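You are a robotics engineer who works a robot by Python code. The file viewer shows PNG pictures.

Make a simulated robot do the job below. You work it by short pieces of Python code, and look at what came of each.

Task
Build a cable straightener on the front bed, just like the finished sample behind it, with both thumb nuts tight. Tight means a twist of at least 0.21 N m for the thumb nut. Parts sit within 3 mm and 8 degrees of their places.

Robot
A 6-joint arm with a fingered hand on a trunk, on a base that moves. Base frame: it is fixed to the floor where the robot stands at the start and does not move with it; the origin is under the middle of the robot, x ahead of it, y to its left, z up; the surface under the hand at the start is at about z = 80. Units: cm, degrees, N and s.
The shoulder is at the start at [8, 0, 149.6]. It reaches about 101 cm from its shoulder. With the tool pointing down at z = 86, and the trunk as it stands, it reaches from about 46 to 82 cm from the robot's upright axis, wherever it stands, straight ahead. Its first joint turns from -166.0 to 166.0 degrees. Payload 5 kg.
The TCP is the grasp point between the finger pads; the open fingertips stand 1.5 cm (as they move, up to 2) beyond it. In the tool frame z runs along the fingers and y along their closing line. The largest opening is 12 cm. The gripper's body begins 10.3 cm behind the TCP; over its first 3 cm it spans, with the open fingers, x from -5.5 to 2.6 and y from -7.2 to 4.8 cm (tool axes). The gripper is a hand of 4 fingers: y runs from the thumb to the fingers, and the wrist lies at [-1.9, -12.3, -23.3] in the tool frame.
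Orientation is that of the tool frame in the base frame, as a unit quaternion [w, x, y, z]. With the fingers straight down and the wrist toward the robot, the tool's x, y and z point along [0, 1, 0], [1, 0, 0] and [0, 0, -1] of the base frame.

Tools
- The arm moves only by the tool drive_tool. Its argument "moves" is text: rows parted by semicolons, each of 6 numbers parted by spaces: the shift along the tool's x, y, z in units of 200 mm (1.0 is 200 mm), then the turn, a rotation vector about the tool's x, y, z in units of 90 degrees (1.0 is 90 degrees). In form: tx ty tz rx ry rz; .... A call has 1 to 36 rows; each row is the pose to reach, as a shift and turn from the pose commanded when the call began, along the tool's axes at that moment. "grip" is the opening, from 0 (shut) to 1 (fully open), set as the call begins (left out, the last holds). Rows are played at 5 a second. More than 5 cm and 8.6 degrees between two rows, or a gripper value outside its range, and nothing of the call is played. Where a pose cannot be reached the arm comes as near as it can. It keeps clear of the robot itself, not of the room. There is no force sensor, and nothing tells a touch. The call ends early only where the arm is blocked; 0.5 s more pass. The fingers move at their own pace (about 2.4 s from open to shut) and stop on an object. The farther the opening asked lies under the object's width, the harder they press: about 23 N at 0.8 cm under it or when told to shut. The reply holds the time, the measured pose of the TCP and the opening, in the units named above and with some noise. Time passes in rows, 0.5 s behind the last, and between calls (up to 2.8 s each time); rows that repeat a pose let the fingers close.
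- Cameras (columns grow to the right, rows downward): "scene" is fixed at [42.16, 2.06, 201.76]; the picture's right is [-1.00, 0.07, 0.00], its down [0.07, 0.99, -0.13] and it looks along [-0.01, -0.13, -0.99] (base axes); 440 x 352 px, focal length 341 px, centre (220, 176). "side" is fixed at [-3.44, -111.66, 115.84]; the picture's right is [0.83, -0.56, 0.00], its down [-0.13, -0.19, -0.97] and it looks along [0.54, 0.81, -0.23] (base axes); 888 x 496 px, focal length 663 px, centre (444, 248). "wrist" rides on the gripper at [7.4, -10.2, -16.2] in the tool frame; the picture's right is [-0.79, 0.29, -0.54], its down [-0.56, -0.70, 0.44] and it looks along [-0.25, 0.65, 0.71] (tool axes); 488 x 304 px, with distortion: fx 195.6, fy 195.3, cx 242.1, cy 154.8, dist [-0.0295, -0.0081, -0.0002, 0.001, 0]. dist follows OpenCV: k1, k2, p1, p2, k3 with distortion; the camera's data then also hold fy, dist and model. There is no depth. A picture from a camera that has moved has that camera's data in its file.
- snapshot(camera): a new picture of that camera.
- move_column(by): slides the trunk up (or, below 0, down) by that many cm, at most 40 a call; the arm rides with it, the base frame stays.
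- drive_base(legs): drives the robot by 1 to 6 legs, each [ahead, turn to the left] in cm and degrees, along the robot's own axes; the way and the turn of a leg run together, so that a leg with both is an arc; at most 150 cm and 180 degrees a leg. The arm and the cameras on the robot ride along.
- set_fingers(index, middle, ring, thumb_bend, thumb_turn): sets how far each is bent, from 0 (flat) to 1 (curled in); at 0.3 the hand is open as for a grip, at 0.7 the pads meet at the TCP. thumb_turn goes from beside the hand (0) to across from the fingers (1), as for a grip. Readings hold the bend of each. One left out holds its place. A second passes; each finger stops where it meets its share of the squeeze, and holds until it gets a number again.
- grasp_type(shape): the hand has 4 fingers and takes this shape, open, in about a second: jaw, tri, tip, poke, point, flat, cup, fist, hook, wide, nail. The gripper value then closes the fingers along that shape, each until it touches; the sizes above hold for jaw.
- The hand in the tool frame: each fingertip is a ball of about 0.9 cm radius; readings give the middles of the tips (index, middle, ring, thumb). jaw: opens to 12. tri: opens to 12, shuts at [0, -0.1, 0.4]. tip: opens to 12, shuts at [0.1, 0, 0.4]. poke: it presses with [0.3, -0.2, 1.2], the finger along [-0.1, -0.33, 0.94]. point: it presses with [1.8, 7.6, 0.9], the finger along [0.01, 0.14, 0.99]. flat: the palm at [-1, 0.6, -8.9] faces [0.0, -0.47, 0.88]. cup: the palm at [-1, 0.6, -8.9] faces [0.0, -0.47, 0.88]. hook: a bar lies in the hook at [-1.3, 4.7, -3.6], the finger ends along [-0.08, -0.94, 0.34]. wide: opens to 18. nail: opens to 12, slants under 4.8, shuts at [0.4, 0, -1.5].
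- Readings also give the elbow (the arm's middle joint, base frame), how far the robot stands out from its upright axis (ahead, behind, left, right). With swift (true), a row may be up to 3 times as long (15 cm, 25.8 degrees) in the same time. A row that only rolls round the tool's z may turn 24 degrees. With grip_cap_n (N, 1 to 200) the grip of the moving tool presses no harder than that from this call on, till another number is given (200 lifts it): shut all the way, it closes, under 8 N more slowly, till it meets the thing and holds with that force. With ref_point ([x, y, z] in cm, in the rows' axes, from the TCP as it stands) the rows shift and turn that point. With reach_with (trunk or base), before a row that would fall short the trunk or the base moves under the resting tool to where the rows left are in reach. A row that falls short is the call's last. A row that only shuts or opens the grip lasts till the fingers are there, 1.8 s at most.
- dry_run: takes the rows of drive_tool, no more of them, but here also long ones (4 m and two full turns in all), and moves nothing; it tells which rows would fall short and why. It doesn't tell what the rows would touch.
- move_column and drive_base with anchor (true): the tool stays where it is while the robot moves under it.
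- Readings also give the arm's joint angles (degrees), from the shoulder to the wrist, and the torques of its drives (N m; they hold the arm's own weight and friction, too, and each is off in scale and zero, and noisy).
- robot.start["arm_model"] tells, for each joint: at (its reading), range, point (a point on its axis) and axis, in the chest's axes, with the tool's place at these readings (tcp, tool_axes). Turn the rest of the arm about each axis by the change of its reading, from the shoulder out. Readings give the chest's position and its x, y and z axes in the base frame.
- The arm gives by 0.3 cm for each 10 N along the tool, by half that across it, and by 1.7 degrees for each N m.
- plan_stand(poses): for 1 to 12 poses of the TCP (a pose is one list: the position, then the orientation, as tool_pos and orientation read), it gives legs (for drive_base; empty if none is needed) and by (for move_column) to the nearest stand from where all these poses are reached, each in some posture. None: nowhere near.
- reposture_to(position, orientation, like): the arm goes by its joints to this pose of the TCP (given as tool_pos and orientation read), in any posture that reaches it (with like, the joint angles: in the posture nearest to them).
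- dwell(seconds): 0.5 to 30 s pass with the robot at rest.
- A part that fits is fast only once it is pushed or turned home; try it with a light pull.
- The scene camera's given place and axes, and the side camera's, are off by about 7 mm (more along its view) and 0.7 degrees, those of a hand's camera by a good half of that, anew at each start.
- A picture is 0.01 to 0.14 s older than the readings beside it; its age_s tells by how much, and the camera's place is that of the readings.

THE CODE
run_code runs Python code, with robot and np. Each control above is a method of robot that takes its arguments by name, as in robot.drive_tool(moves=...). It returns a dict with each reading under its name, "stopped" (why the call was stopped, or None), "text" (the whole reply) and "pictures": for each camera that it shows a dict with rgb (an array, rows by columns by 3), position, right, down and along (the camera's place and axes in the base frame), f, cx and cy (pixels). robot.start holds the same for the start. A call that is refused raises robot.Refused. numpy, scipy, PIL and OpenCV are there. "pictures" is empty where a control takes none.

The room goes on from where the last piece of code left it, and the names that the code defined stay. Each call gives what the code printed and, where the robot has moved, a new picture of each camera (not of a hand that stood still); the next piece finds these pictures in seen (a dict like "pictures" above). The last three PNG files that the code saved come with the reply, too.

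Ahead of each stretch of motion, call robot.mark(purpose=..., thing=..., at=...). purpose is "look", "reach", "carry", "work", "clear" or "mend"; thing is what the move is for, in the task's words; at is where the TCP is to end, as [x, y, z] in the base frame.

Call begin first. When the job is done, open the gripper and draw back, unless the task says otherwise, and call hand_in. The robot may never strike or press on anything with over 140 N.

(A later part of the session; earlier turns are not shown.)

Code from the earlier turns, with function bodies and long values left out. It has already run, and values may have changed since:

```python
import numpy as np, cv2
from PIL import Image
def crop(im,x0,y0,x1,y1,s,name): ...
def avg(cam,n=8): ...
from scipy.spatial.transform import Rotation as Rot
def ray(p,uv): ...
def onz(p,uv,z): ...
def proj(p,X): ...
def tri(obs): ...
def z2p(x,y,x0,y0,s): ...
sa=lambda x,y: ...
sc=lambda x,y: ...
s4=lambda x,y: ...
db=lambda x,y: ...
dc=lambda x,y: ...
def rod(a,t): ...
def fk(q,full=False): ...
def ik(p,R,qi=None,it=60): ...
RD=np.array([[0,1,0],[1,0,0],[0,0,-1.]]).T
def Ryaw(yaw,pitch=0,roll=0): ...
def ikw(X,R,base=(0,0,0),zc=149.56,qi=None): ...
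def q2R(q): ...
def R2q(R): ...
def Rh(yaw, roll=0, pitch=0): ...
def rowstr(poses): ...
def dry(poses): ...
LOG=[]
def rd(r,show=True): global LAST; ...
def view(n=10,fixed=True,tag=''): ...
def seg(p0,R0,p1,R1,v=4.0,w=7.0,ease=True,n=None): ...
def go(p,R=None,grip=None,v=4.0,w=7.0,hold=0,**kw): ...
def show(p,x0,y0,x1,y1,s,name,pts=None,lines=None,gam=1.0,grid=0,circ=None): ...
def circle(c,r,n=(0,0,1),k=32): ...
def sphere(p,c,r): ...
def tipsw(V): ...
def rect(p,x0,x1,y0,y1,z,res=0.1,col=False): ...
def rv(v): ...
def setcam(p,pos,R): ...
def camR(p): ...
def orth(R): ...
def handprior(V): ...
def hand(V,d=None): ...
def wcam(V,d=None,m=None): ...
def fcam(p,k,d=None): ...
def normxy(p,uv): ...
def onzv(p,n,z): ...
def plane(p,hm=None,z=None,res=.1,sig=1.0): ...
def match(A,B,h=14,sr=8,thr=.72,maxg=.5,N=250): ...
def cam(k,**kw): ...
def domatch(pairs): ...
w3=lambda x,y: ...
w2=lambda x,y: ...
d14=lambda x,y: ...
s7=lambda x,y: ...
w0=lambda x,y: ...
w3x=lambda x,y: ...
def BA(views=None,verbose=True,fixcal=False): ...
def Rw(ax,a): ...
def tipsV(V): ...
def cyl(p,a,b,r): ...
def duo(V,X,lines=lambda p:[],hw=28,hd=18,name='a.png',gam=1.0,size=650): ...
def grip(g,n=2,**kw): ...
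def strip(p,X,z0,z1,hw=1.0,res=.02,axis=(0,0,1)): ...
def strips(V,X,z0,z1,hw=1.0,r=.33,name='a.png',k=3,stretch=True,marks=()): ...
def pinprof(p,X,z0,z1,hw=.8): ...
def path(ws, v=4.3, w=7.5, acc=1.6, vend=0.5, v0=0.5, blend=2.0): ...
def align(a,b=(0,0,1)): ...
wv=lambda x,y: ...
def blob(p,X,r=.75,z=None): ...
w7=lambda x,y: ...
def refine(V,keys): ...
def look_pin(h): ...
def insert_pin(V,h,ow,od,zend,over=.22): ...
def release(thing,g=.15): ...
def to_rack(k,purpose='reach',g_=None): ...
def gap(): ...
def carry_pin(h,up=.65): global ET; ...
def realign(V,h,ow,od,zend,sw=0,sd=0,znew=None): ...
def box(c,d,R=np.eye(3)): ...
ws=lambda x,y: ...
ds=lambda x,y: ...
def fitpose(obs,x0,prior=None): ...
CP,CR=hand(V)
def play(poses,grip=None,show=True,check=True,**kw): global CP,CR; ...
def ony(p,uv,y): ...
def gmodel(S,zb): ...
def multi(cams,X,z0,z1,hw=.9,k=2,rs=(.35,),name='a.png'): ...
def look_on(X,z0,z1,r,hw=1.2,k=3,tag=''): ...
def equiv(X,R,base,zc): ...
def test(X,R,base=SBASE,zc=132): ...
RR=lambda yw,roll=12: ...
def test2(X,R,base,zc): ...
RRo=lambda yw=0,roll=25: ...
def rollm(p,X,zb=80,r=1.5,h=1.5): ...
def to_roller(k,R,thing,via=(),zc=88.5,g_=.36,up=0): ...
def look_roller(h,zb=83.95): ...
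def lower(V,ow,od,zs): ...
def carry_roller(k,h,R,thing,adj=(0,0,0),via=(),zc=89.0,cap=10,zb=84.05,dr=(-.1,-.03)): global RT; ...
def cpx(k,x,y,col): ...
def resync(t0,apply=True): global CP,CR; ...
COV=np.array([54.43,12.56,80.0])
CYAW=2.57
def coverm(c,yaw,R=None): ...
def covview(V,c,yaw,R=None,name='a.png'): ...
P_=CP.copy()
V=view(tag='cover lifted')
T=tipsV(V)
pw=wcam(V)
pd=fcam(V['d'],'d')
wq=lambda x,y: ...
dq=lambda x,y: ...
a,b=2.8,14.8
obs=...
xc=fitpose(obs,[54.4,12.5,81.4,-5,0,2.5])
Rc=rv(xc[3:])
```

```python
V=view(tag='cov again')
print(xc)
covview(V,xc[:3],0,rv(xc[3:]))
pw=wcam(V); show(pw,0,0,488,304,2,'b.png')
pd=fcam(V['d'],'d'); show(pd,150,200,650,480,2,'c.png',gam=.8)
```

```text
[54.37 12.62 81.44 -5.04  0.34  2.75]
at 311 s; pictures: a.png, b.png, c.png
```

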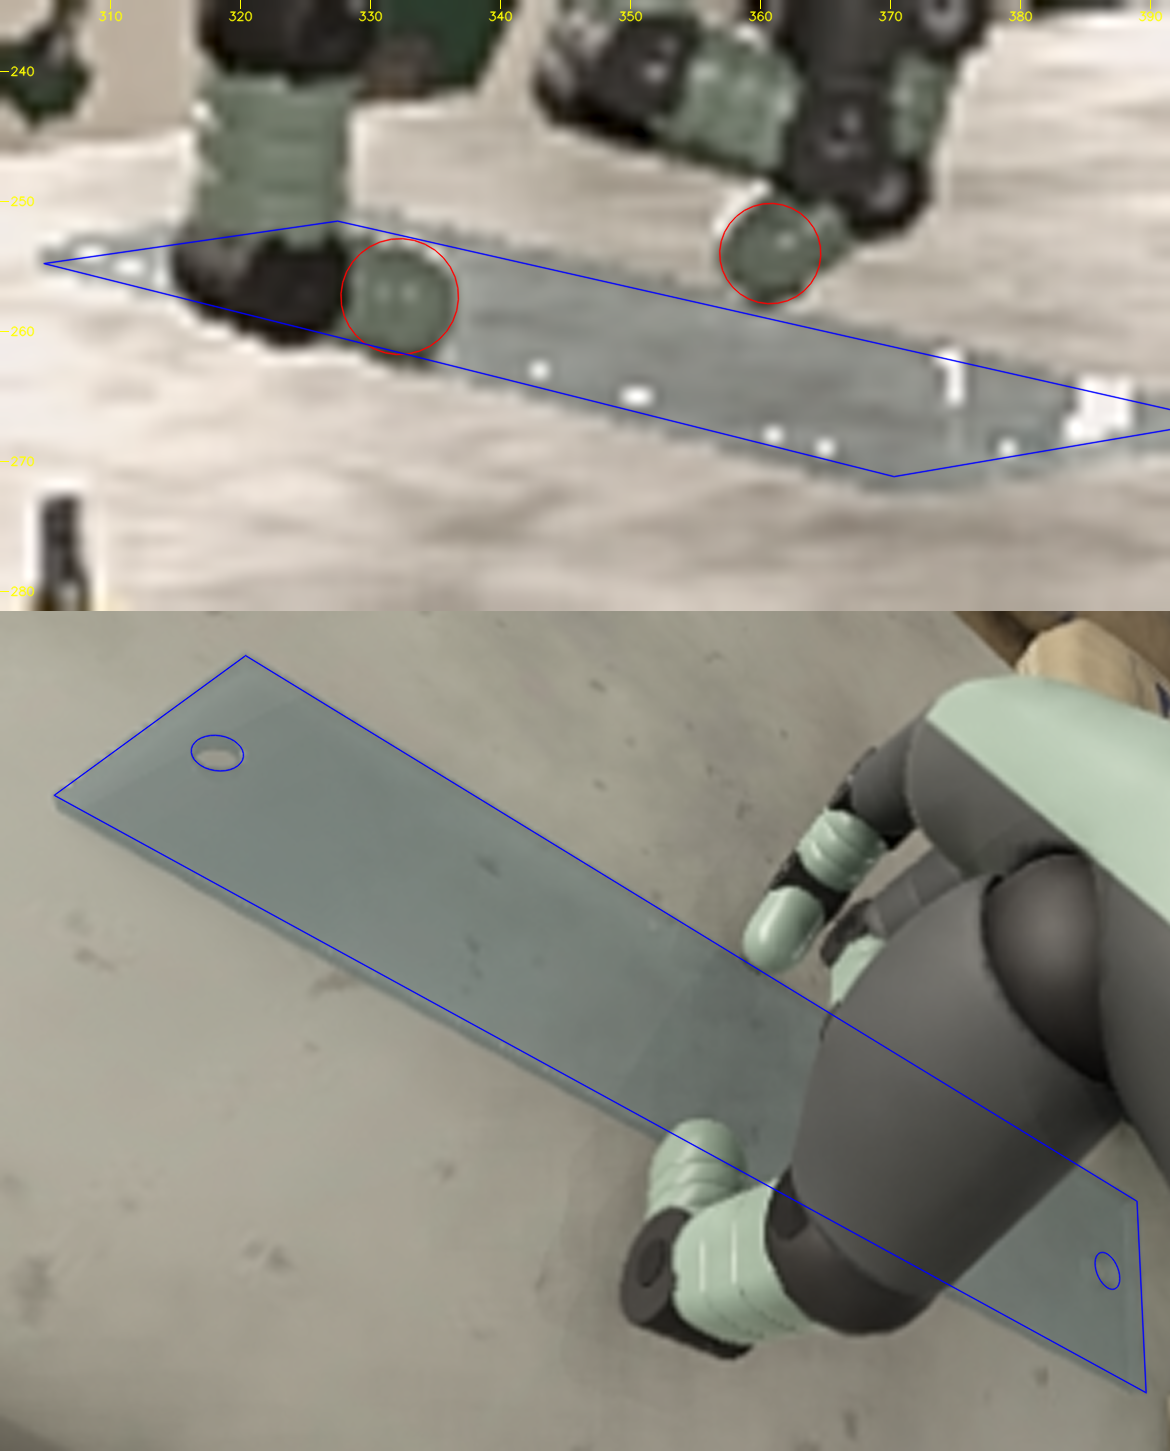

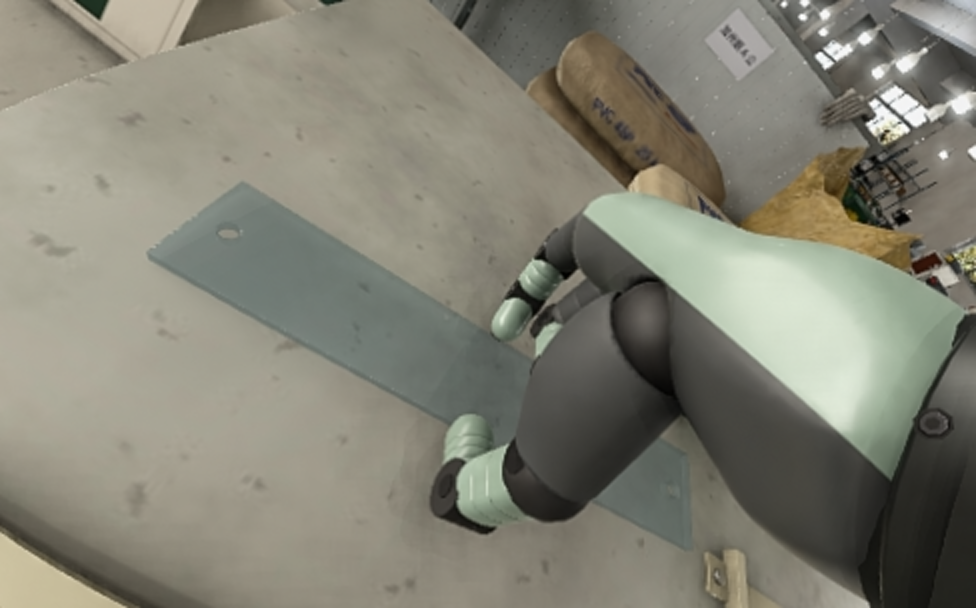

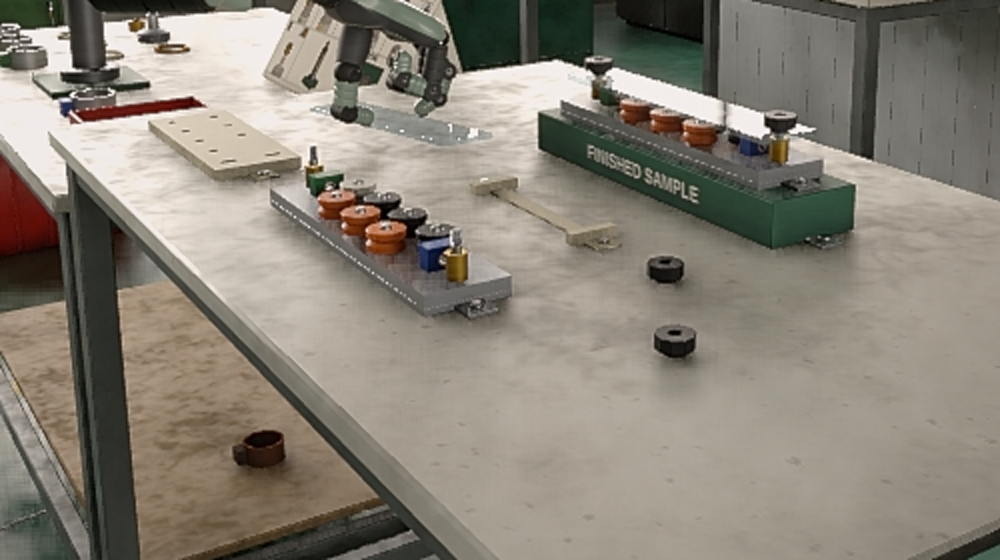

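```python
hp,hR=hand(V)
Ct=hR.T@(xc[:3]-hp); CRt=hR.T@rv(xc[3:])   # cover pose in tool frame
print(Ct,np.degrees(Rot.from_matrix(RD@CRt).as_rotvec()))
def cov_to(c,R):
    Rt=R@CRt.T; return np.array(c,float)-Rt@Ct,Rt
robot.mark(purpose='carry',thing='clear cover',at=[38.4,-18.5,83.6])
ps=[]
for k,t in enumerate(np.linspace(0,1,6)[1:]):
    ps.append(cov_to(xc[:3]+[0,0,3.0*t],rv([xc[3]*(1-t),xc[4]*(1-t),xc[5]])))
play(ps)
V=view(tag='cov lifted')
hp,hR=hand(V); c=hp+hR@Ct; Rc=hR@CRt; print(c,np.degrees(Rot.from_matrix(Rc).as_rotvec()))
pd=fcam(V['d'],'d'); pw=wcam(V)
a=show(pw,40,60,370,300,4,'a.png',gam=.9,lines=[(l,(0,0,255)) for l in coverm(c,0,Rc)[1:2]+coverm(c,0,Rc)[6:]])
u=np.round(proj(pd,c)); show(pd,u[0]-55,u[1]-25,u[0]+55,u[1]+25,11,'b.png',gam=.8,grid=10,lines=[(l,(0,0,255)) for l in coverm(c,0,Rc)[:1]])
```

```text
[ 0.31 -0.05 -0.31] [-5.04  0.44  0.23]
t 312.0 stop None pos [54.36 12.17 84.09] err [-0.08 -0.17 -0.01] rot err [-0.1  -0.09 -0.01] open 4.98 tips [[0.28, 3.29, -1.21], [-1.08, -0.2, -6.94], [-3.32, -0.53, -7.7], [0.1, -3.47, -1.52]]
[54.38 12.55 84.41] [-0.03 -0.06  2.73]
at 312 s; pictures: scene, wrist, side, a.png, b.png
```

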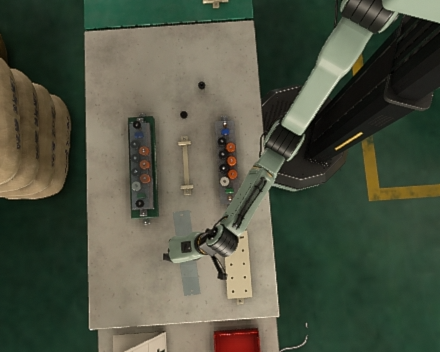

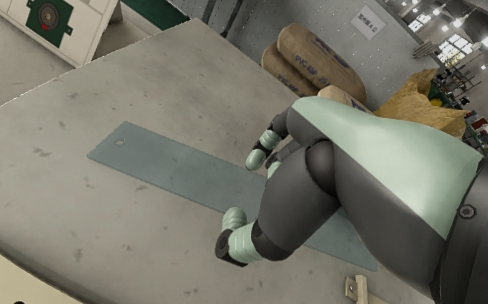

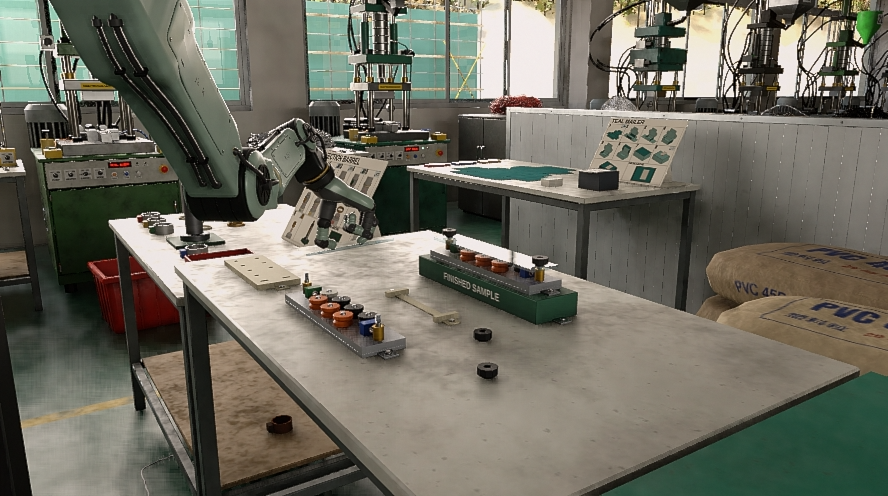

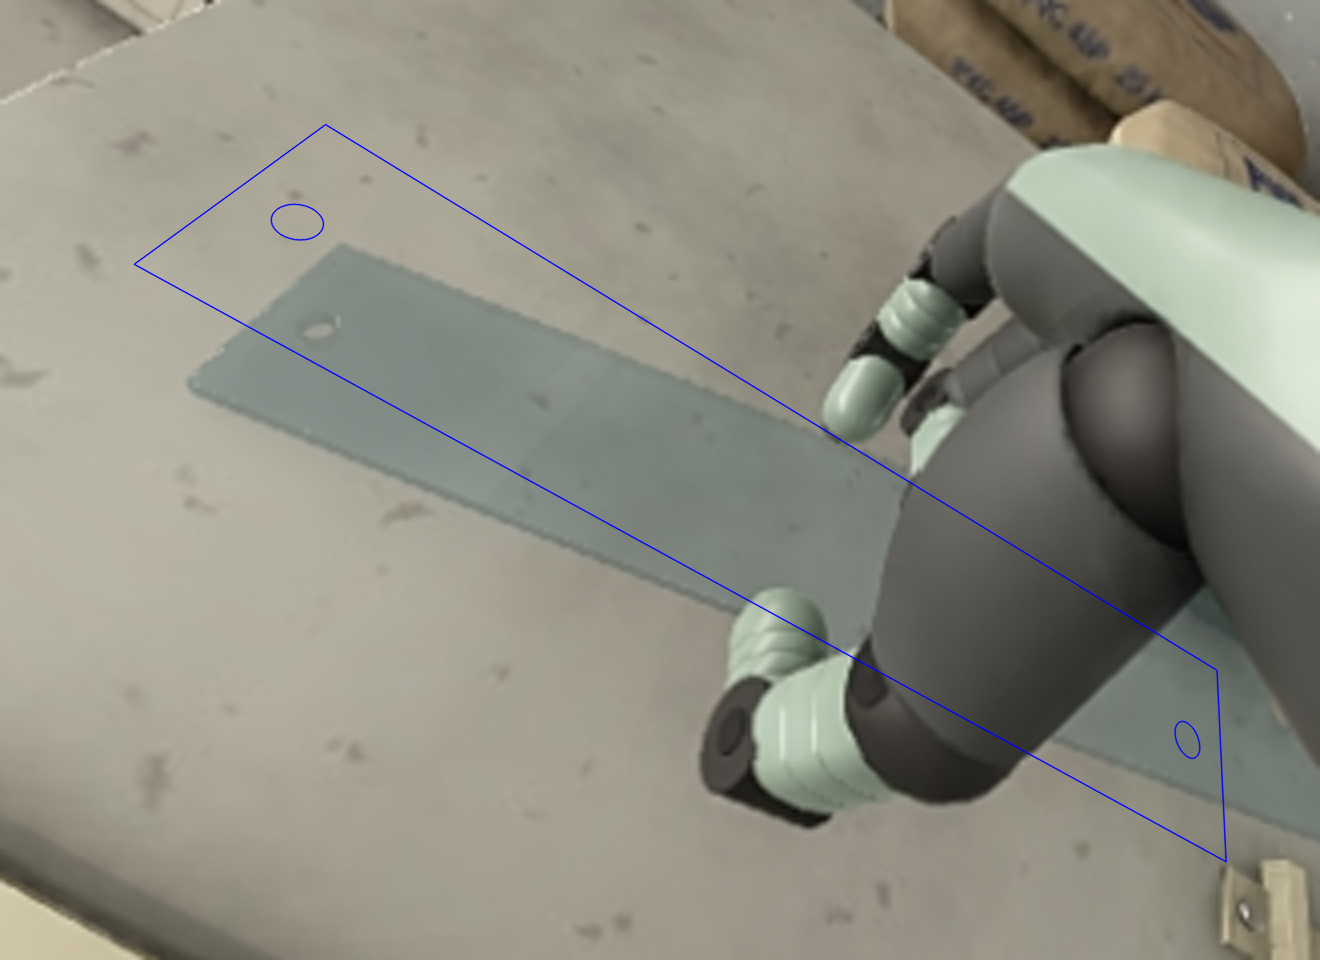

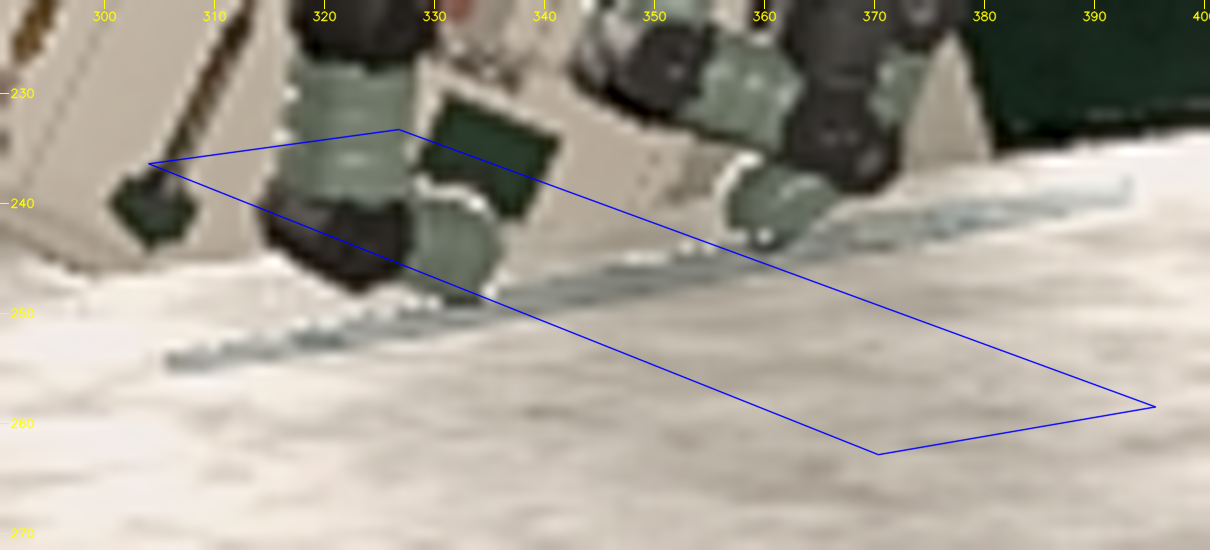

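```python
robot.mark(purpose='mend',thing='clear cover',at=[54.46,12.34,80.3])
play(path([([54.46,12.34,80.25],Rh(2.57,0))],v=1.2,w=3,v0=.4,vend=.25))
V=view(tag='cov low')
hp,hR=hand(V); c=hp+hR@Ct; Rc=Rw('z',2.75)@Rw('x',-1.9)
pd=fcam(V['d'],'d'); pw=wcam(V)
a=show(pw,40,60,370,300,4,'a.png',gam=.9,lines=[(l,(0,0,255)) for l in coverm(c,0,Rc)[1:2]+coverm(c,0,Rc)[6:]])
u=np.round(proj(pd,c)); show(pd,u[0]-55,u[1]-35,u[0]+55,u[1]+20,11,'b.png',gam=.8,grid=10,lines=[(l,(0,0,255)) for l in coverm(c,0,Rc)[:1]])
print(c); print(robot.start.keys())
```

```text
t 313.5 stop None pos [54.48 12.42 80.03] err [ 0.02  0.08 -0.22] rot err [ 0.25 -0.24 -0.14] open 4.98 tips [[0.28, 3.29, -1.21], [-1.08, -0.2, -6.94], [-3.32, -0.53, -7.7], [0.1, -3.47, -1.52]]
[54.42 12.68 80.47]
dict_keys(['stopped', 'text', 'time_s', 'tool_pos', 'orientation', 'opening', 'shape', 'bend', 'fingertips', 'joint angles', 'joint torques', 'elbow', 'trunk travel left (down, up)', 'robot x, y, heading', 'stands out', 'chest position', 'chest axes', 'pictures', 'arm_model'])
at 313 s; pictures: scene, wrist, side, a.png, b.png
```

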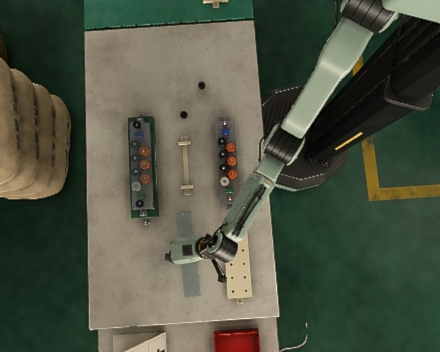

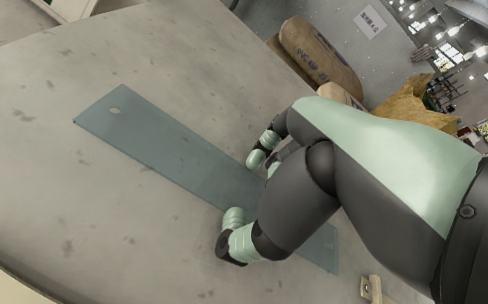

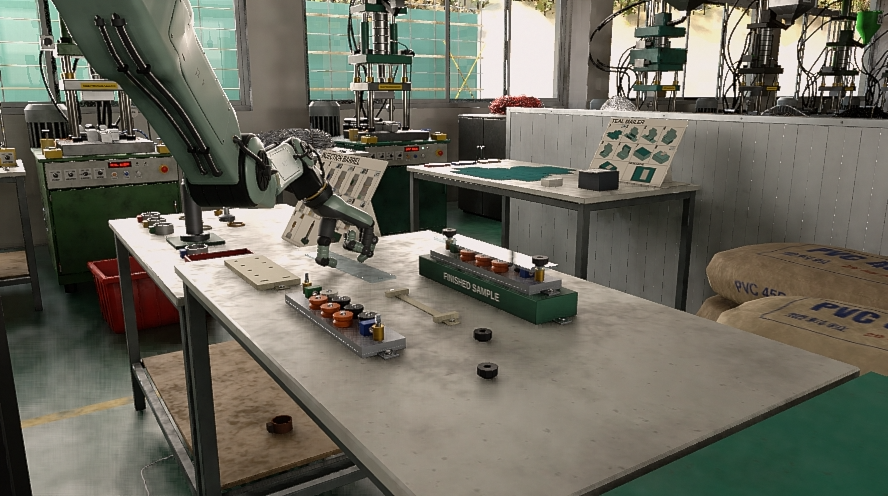

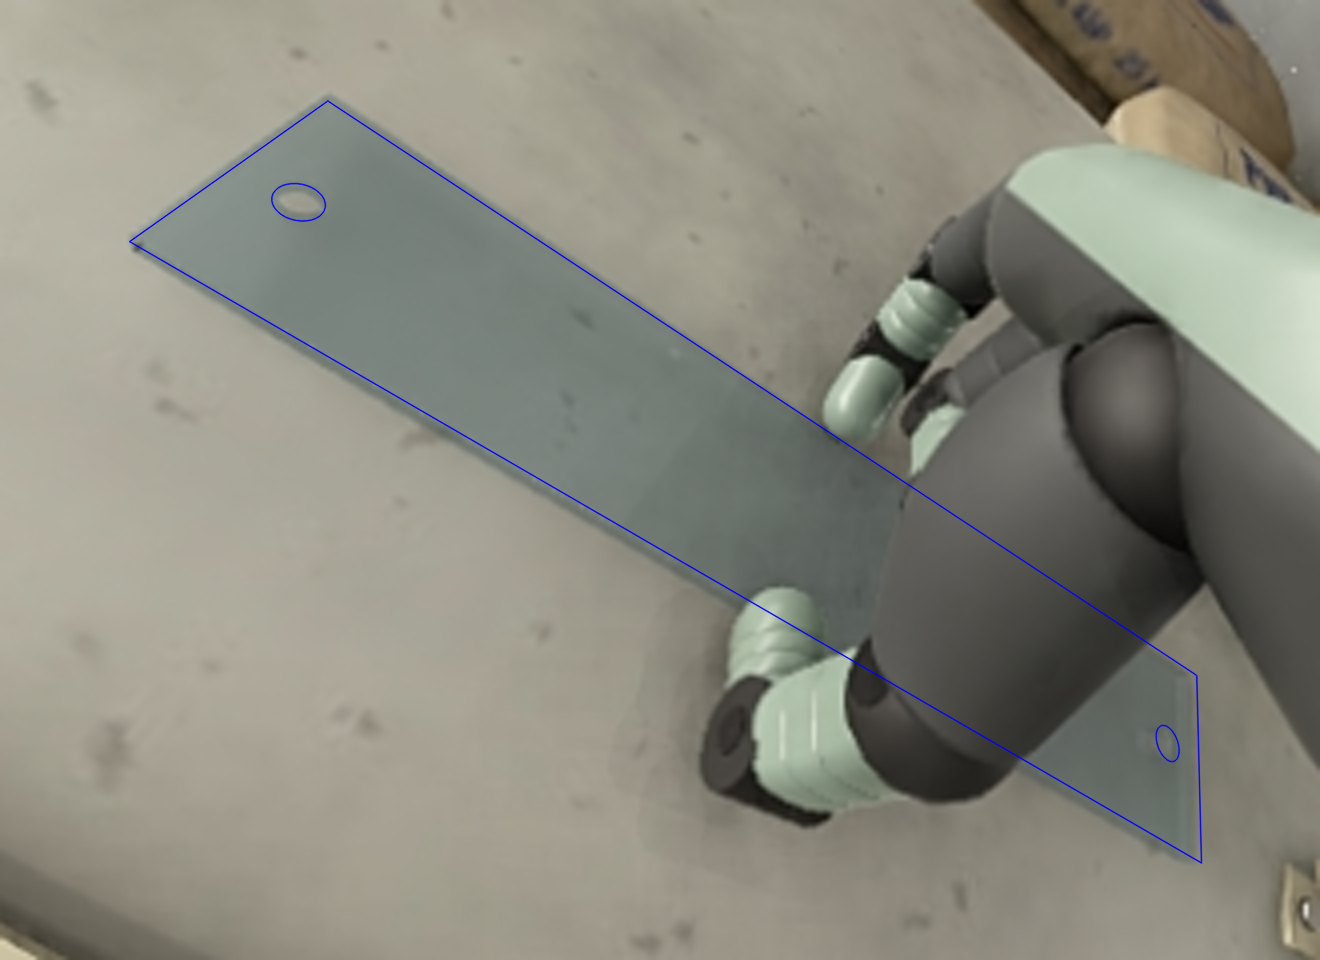

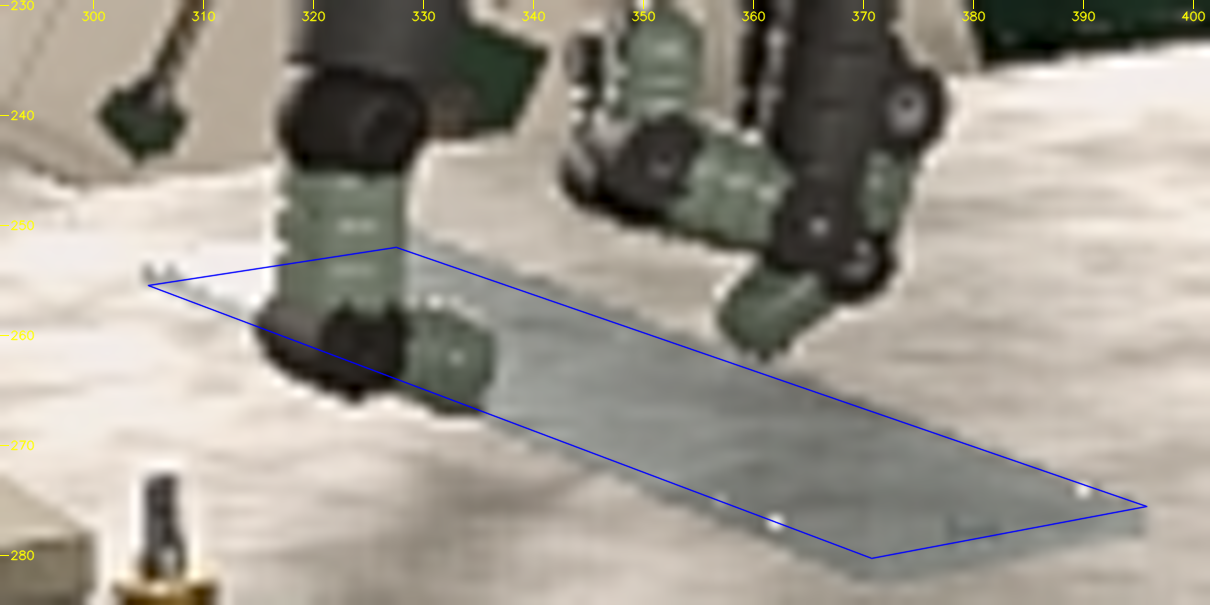

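```python
r=robot.set_fingers(ring=0.84); rd(r); print(r['bend'])
V=view(tag='ring .84')
pd=fcam(V['d'],'d'); pw=wcam(V); T=tipsV(V); print(T)
a=show(pw,40,60,370,300,4,'a.png',gam=.9,lines=[(l,(0,0,255)) for l in coverm(c,0,Rc)[1:2]+coverm(c,0,Rc)[6:]])
u=np.round(proj(pd,c)); show(pd,u[0]-55,u[1]-35,u[0]+55,u[1]+20,11,'b.png',gam=.8,grid=10,lines=[(l,(0,0,255)) for l in coverm(c,0,Rc)[:1]]+[sphere(pd,T[2],.85)])
```

```text
t 314.3 stop None pos [54.49 12.41 80.01] err [ 0.03  0.07 -0.24] rot err [ 0.25 -0.24 -0.14] open 5.21 tips [[0.28, 3.29, -1.21], [-1.11, -0.27, -7.04], [-3.38, -0.58, -7.31], [0.28, -3.39, -1.48]]
[0.63, 1.0, 0.99, 0.44, 1.0]
[[57.76 12.79 81.36]
 [54.26 11.23 87.18]
 [54.04  8.95 87.45]
 [51.09 12.49 81.62]]
at 314 s; pictures: scene, wrist, side, a.png, b.png
```

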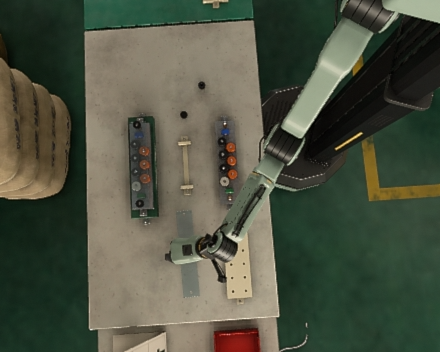

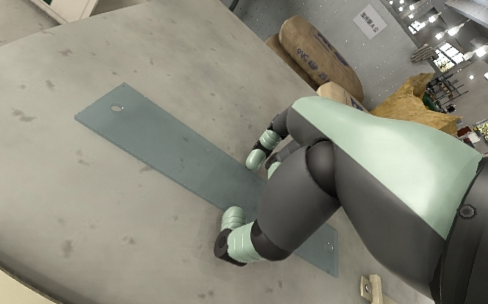

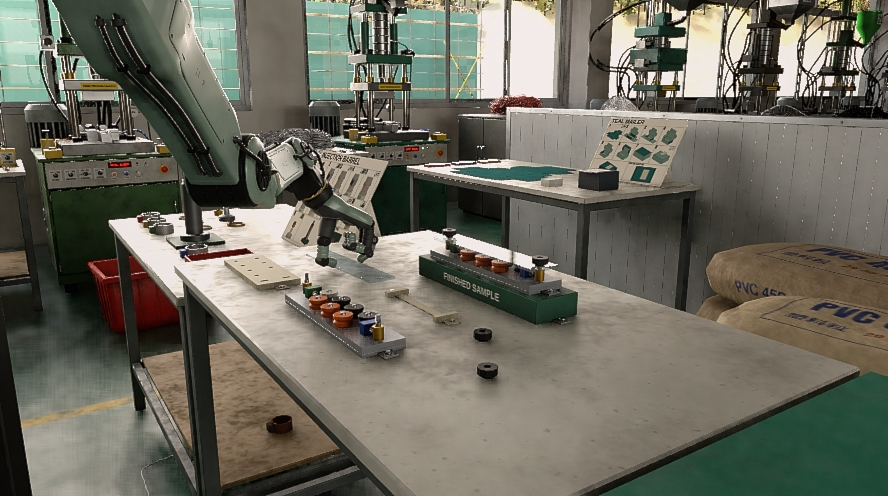

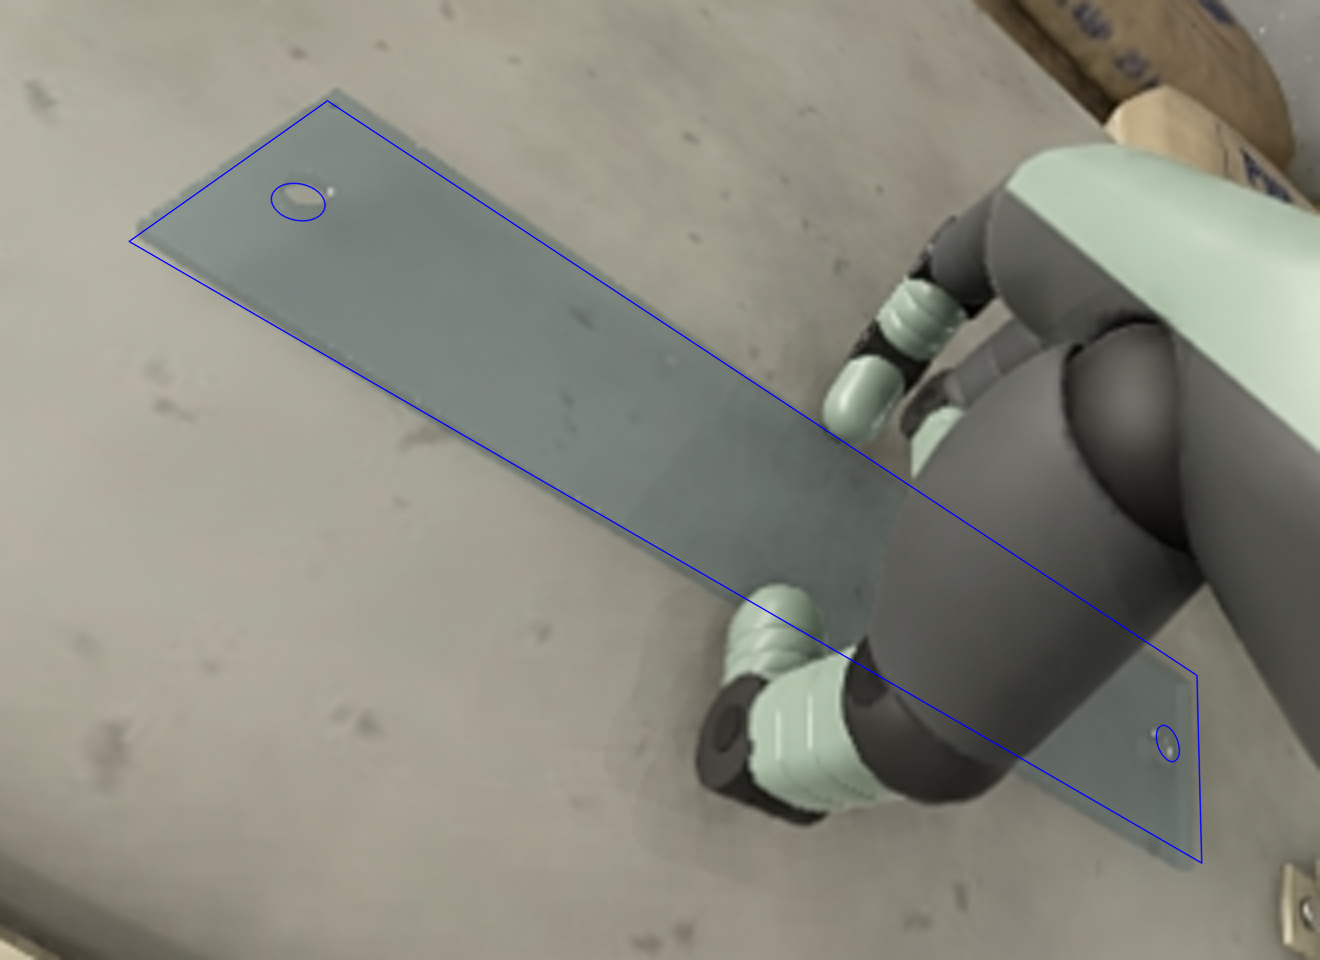

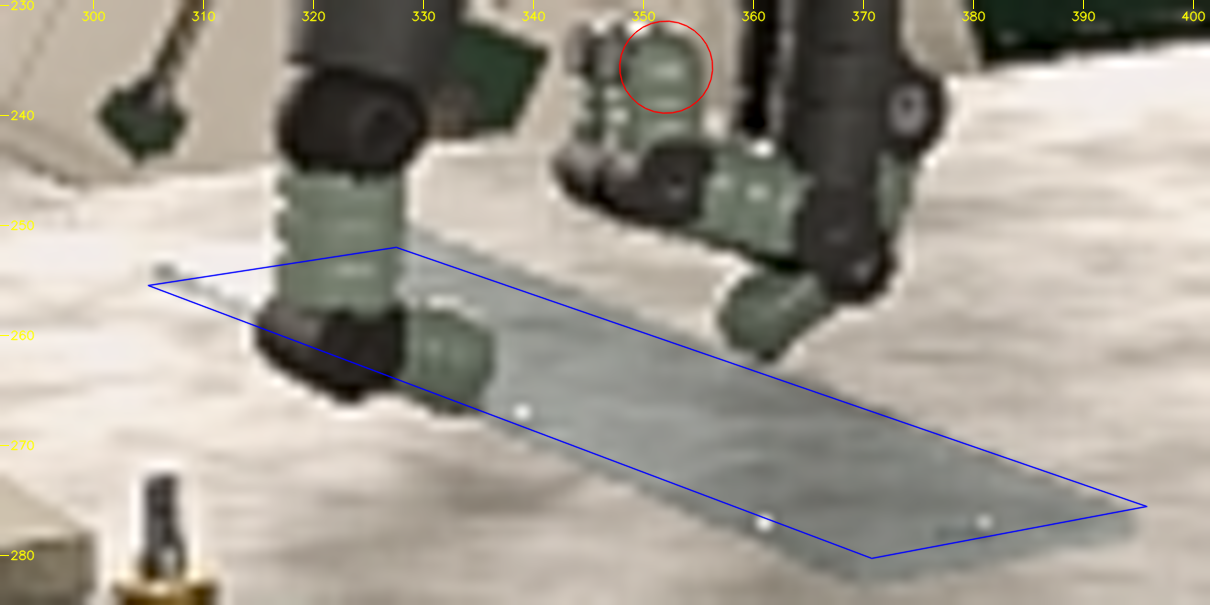

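```python
print(r['text'])
r2=robot.snapshot(camera='wrist'); print(r2['text'])
```

```text
time_s: 314.3
tool_pos: [54.49, 12.41, 80.01]
orientation: [0.0, 0.692, 0.722, 0.003]
opening: 5.21
shape: fingers
bend: [0.63, 1.0, 0.99, 0.44, 1.0]
fingertips: [[0.28, 3.29, -1.21], [-1.11, -0.27, -7.04], [-3.38, -0.58, -7.31], [0.28, -3.39, -1.48]]
joint angles: [-74.8, 44.6, 0.0, 48.6, -30.3, -71.0, 56.9]
joint torques: [0.11, 28.94, 0.76, 9.84, -1.29, 0.92, 0.03]
elbow: [22.76, -18.16, 105.42]
trunk travel left (down, up): [-59.5, 24.5]
robot x, y, heading: [-2.97, -41.61, -19.6]
stands out: [43.3, 29.6, 74.3, 33.8]
chest position: [-3.0, -41.05, 131.64]
chest axes: [[0.9404, -0.3401, -0.0001], [0.3401, 0.9404, -0.0003], [0.0002, 0.0003, 1.0]]
taken
at 314 s; pictures: none, as the robot has not moved
```

```python
r=robot.dwell(seconds=1.0); rd(r); print(r['bend'])
```

```text
t 315.3 stop None pos [54.49 12.41 80.02] err [ 0.03  0.07 -0.23] rot err [ 0.25 -0.24 -0.14] open 5.21 tips [[0.28, 3.29, -1.21], [-1.11, -0.27, -7.04], [-3.36, -0.62, -7.3], [0.28, -3.39, -1.48]]
[0.63, 1.0, 0.99, 0.44, 1.0]
at 315 s; pictures: scene, wrist, side
```

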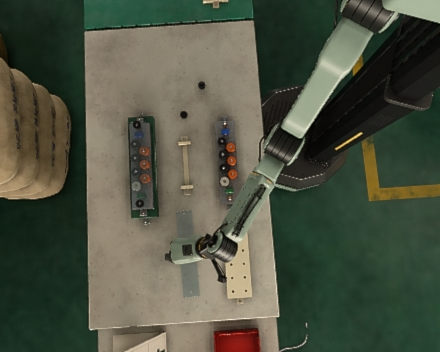

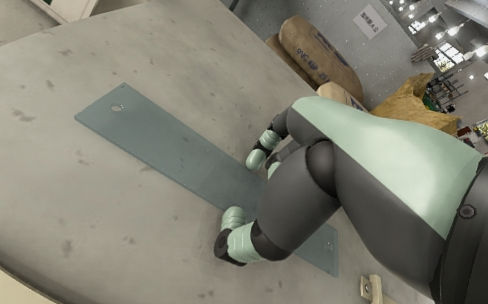

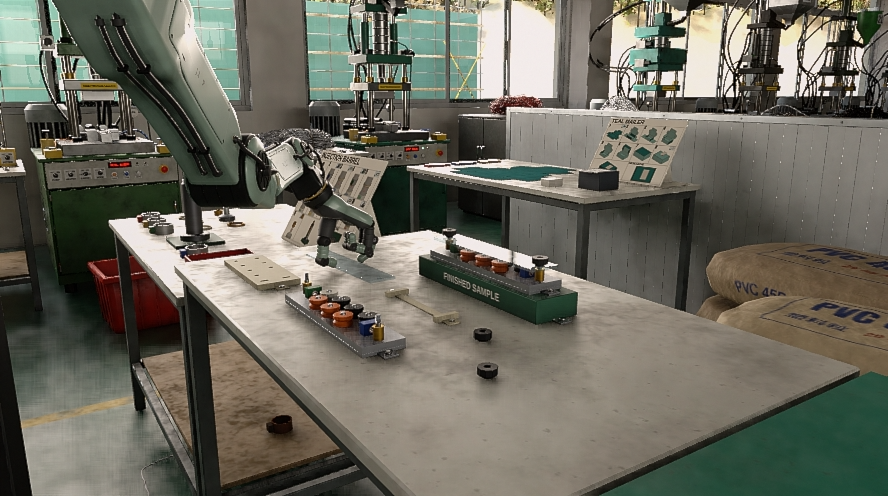

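```python
V=view(n=16,tag='cov level')
V['d']=avg('side',6)
pd=fcam(V['d'],'d'); pw=wcam(V)
a=show(pw,65,75,145,135,8,None,gam=.9,grid=10); b=show(pw,280,215,360,285,8,None,gam=.9,grid=10)
Image.fromarray(np.hstack([np.pad(a,((0,80),(0,0),(0,0))),b])).save('a.png')
show(pd,298,235,402,292,12,'b.png',gam=1.3,grid=10)
print(hand(V))
```

```text
(array([54.49, 12.37, 80.15]), array([[-0.04,  1.  ,  0.  ],
       [ 1.  ,  0.04,  0.  ],
       [ 0.  ,  0.  , -1.  ]]))
at 315 s; pictures: a.png, b.png
```

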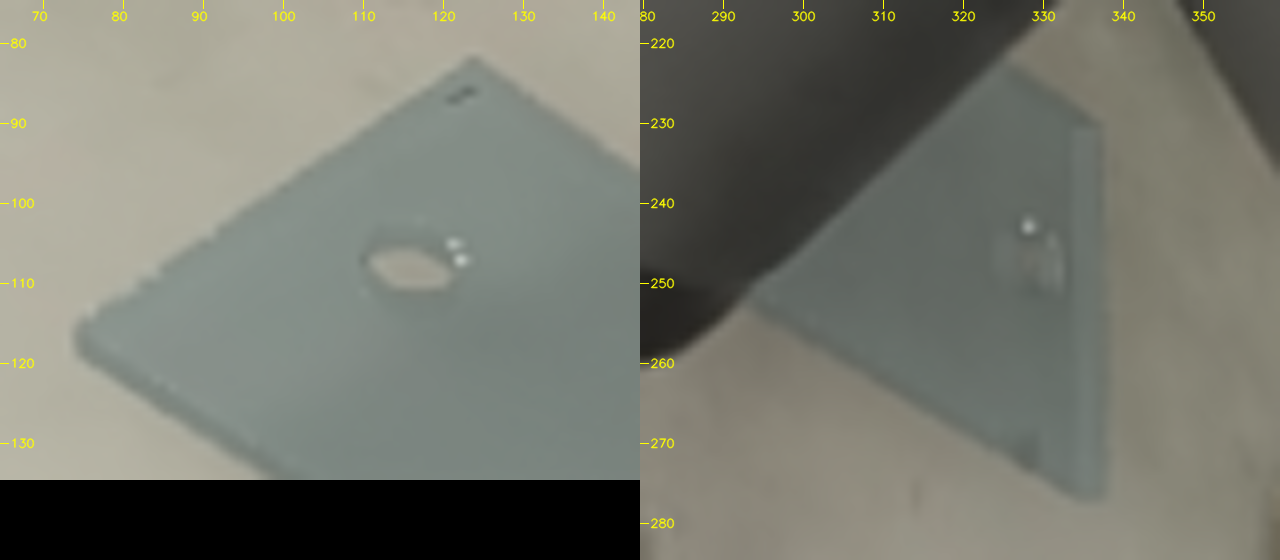

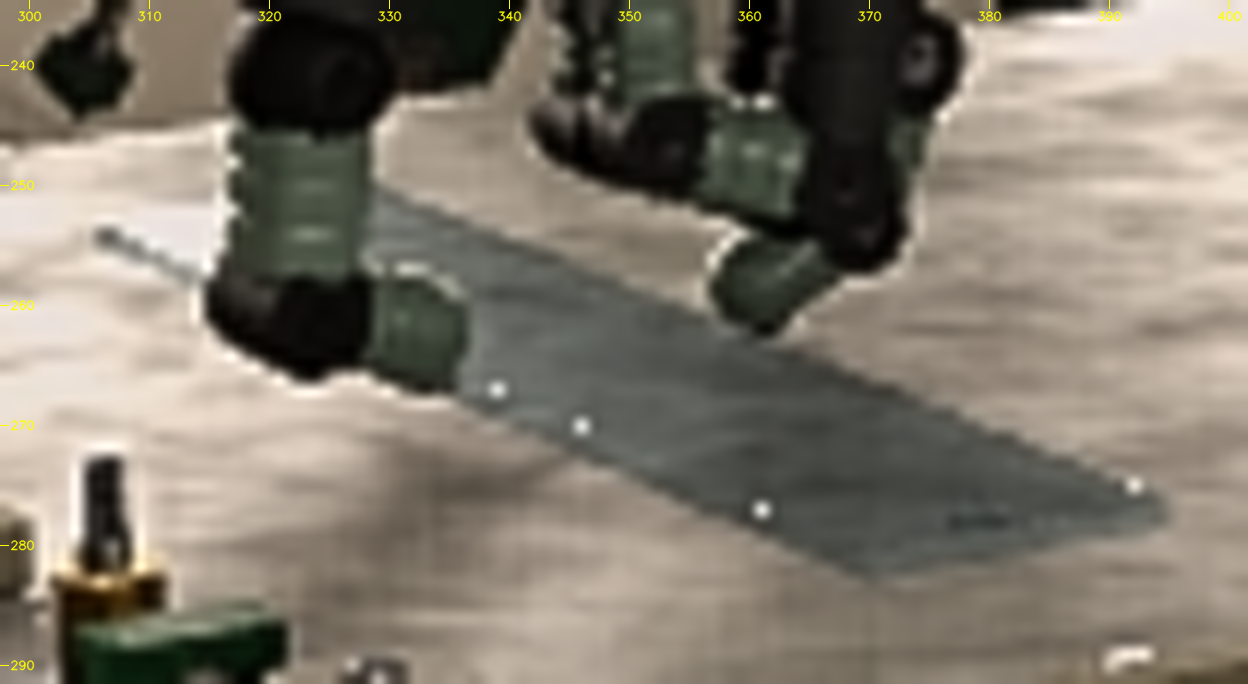

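```python
obs=[(pw,[2.8,14.8,.3],(123.8,81.6)),(pw,[-2.8,14.8,.3],(73.7,115.2)),(pw,[0,13.4,.15],(115.8,108.5)),(pw,[2.8,-14.8,.3],(337.2,230)),(pw,[-2.8,-14.8,.3],(338,275.8)),
(pd,[-2.8,14.8,.15],(305.3,254.2)),(pd,[-2.8,-14.8,0],(370,282.6)),(pd,[2.8,-14.8,.15],(394.8,277.3))]
x2=fitpose(obs,np.r_[c,0,0,2])
R2=rv(x2[3:]); print([x2[:3]+R2@[0,s*14.8,0] for s in(-1,1)]); T=tipsV(V); print((T-x2[:3])@R2)
print([(l['time_s'],l['fingertips'],l['bend'],l['opening']) for l in LOG[-14:]])
```

```text
fit [54.48 12.68 80.44 -0.79  0.28  2.05] rms 0.49
[array([55.01, -2.11, 80.64]), array([53.95, 27.47, 80.24])]
[[ 3.28 -0.02  0.94]
 [-0.31 -1.53  6.73]
 [-0.64 -3.79  6.95]
 [-3.4  -0.08  1.17]]
[(296.5, [[0.22, 1.14, 0.52], [-1.11, -0.37, -6.72], [-3.28, -0.59, -7.56], [0.0, -1.73, 0.37]], [0.67, 0.99, 1.0, 0.65, 1.0], 1.15), (298.2, [[0.09, 2.41, 0.52], [-1.06, -0.46, -5.85], [-3.34, -0.8, -6.59], [-0.02, -2.44, 0.33]], [0.59, 0.95, 0.95, 0.6, 1.0], 2.94), (300.9, [[0.09, 2.41, 0.52], [-1.12, -0.41, -5.55], [-3.34, -0.8, -6.59], [-0.02, -2.44, 0.33]], [0.59, 0.93, 0.95, 0.6, 1.0], 2.94), (301.8, [[0.02, 6.78, 0.34], [-1.12, -0.41, -5.55], [-3.34, -0.8, -6.59], [-0.06, -7.08, 0.23]], [0.31, 0.93, 0.95, 0.33, 0.97], 10.93), (304.8, [[0.26, 3.24, -1.46], [-1.12, -0.41, -5.55], [-3.34, -0.8, -6.59], [0.15, -3.4, -1.62]], [0.64, 0.93, 0.95, 0.42, 1.0], 4.83), (305.8, [[0.09, 3.63, -0.71], [-1.12, -0.41, -5.55], [-3.34, -0.8, -6.59], [0.08, -3.87, -0.95]], [0.56, 0.93, 0.95, 0.41, 1.0], 5.76), (307.7, [[0.15, 3.39, -1.22], [-1.08, -0.44, -5.62], [-3.27, -0.86, -6.58], [0.2, -3.6, -1.28]], [0.61, 0.93, 0.95, 0.42, 1.0], 5.17), (308.9, [[0.27, 3.42, -1.47], [-1.11, -0.46, -6.31], [-3.31, -0.84, -7.25], [0.1, -3.47, -1.52]], [0.62, 0.97, 0.99, 0.43, 1.0], 4.95), (309.3, [[0.27, 3.42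, -1.47], [-1.12, -0.41, -6.55], [-3.34, -0.73, -7.41], [0.1, -3.47, -1.52]], [0.62, 0.99, 1.0, 0.43, 1.0], 4.95), (310.5, [[0.28, 3.29, -1.21], [-1.1, -0.3, -6.84], [-3.32, -0.53, -7.7], [0.1, -3.47, -1.52]], [0.62, 1.0, 1.0, 0.43, 1.0], 4.98), (312.0, [[0.28, 3.29, -1.21], [-1.08, -0.2, -6.94], [-3.32, -0.53, -7.7], [0.1, -3.47, -1.52]], [0.62, 1.0, 1.0, 0.43, 1.0], 4.98), (313.5, [[0.28, 3.29, -1.21], [-1.08, -0.2, -6.94], [-3.32, -0.53, -7.7], [0.1, -3.47, -1.52]], [0.63, 1.0, 1.0, 0.43, 1.0], 4.98), (314.3, [[0.28, 3.29, -1.21], [-1.11, -0.27, -7.04], [-3.38, -0.58, -7.31], [0.28, -3.39, -1.48]], [0.63, 1.0, 0.99, 0.44, 1.0], 5.21), (315.3, [[0.28, 3.29, -1.21], [-1.11, -0.27, -7.04], [-3.36, -0.62, -7.3], [0.28, -3.39, -1.48]], [0.63, 1.0, 0.99, 0.44, 1.0], 5.21)]
at 315 s; pictures: none, as the robot has not moved
```

```python
r=robot.set_fingers(ring=0.82); rd(r); print(r['bend'])
V=view(tag='ring .82')
pd=fcam(V['d'],'d'); pw=wcam(V); T=tipsV(V); print(T)
c=x2[:3]; Rc=R2
a=show(pw,40,60,370,300,3,'a.png',gam=.9,lines=[(l,(0,0,255)) for l in coverm(c,0,Rc)[1:2]+coverm(c,0,Rc)[6:]])
u=np.round(proj(pd,c)); show(pd,u[0]-55,u[1]-35,u[0]+55,u[1]+20,11,'b.png',gam=.8,grid=10,lines=[(l,(0,0,255)) for l in coverm(c,0,Rc)[:1]]+[sphere(pd,T[2],.85)])
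```

```text
t 316.2 stop None pos [54.49 12.41 80.02] err [ 0.03  0.07 -0.23] rot err [ 0.25 -0.24 -0.14] open 5.21 tips [[0.28, 3.29, -1.21], [-1.11, -0.27, -7.04], [-3.4, -0.6, -6.88], [0.28, -3.39, -1.48]]
[0.63, 1.0, 0.97, 0.44, 1.0]
[[57.76 12.79 81.37]
 [54.26 11.23 87.19]
 [54.03  8.93 87.02]
 [51.09 12.5  81.62]]
at 316 s; pictures: scene, wrist, side, a.png, b.png
```

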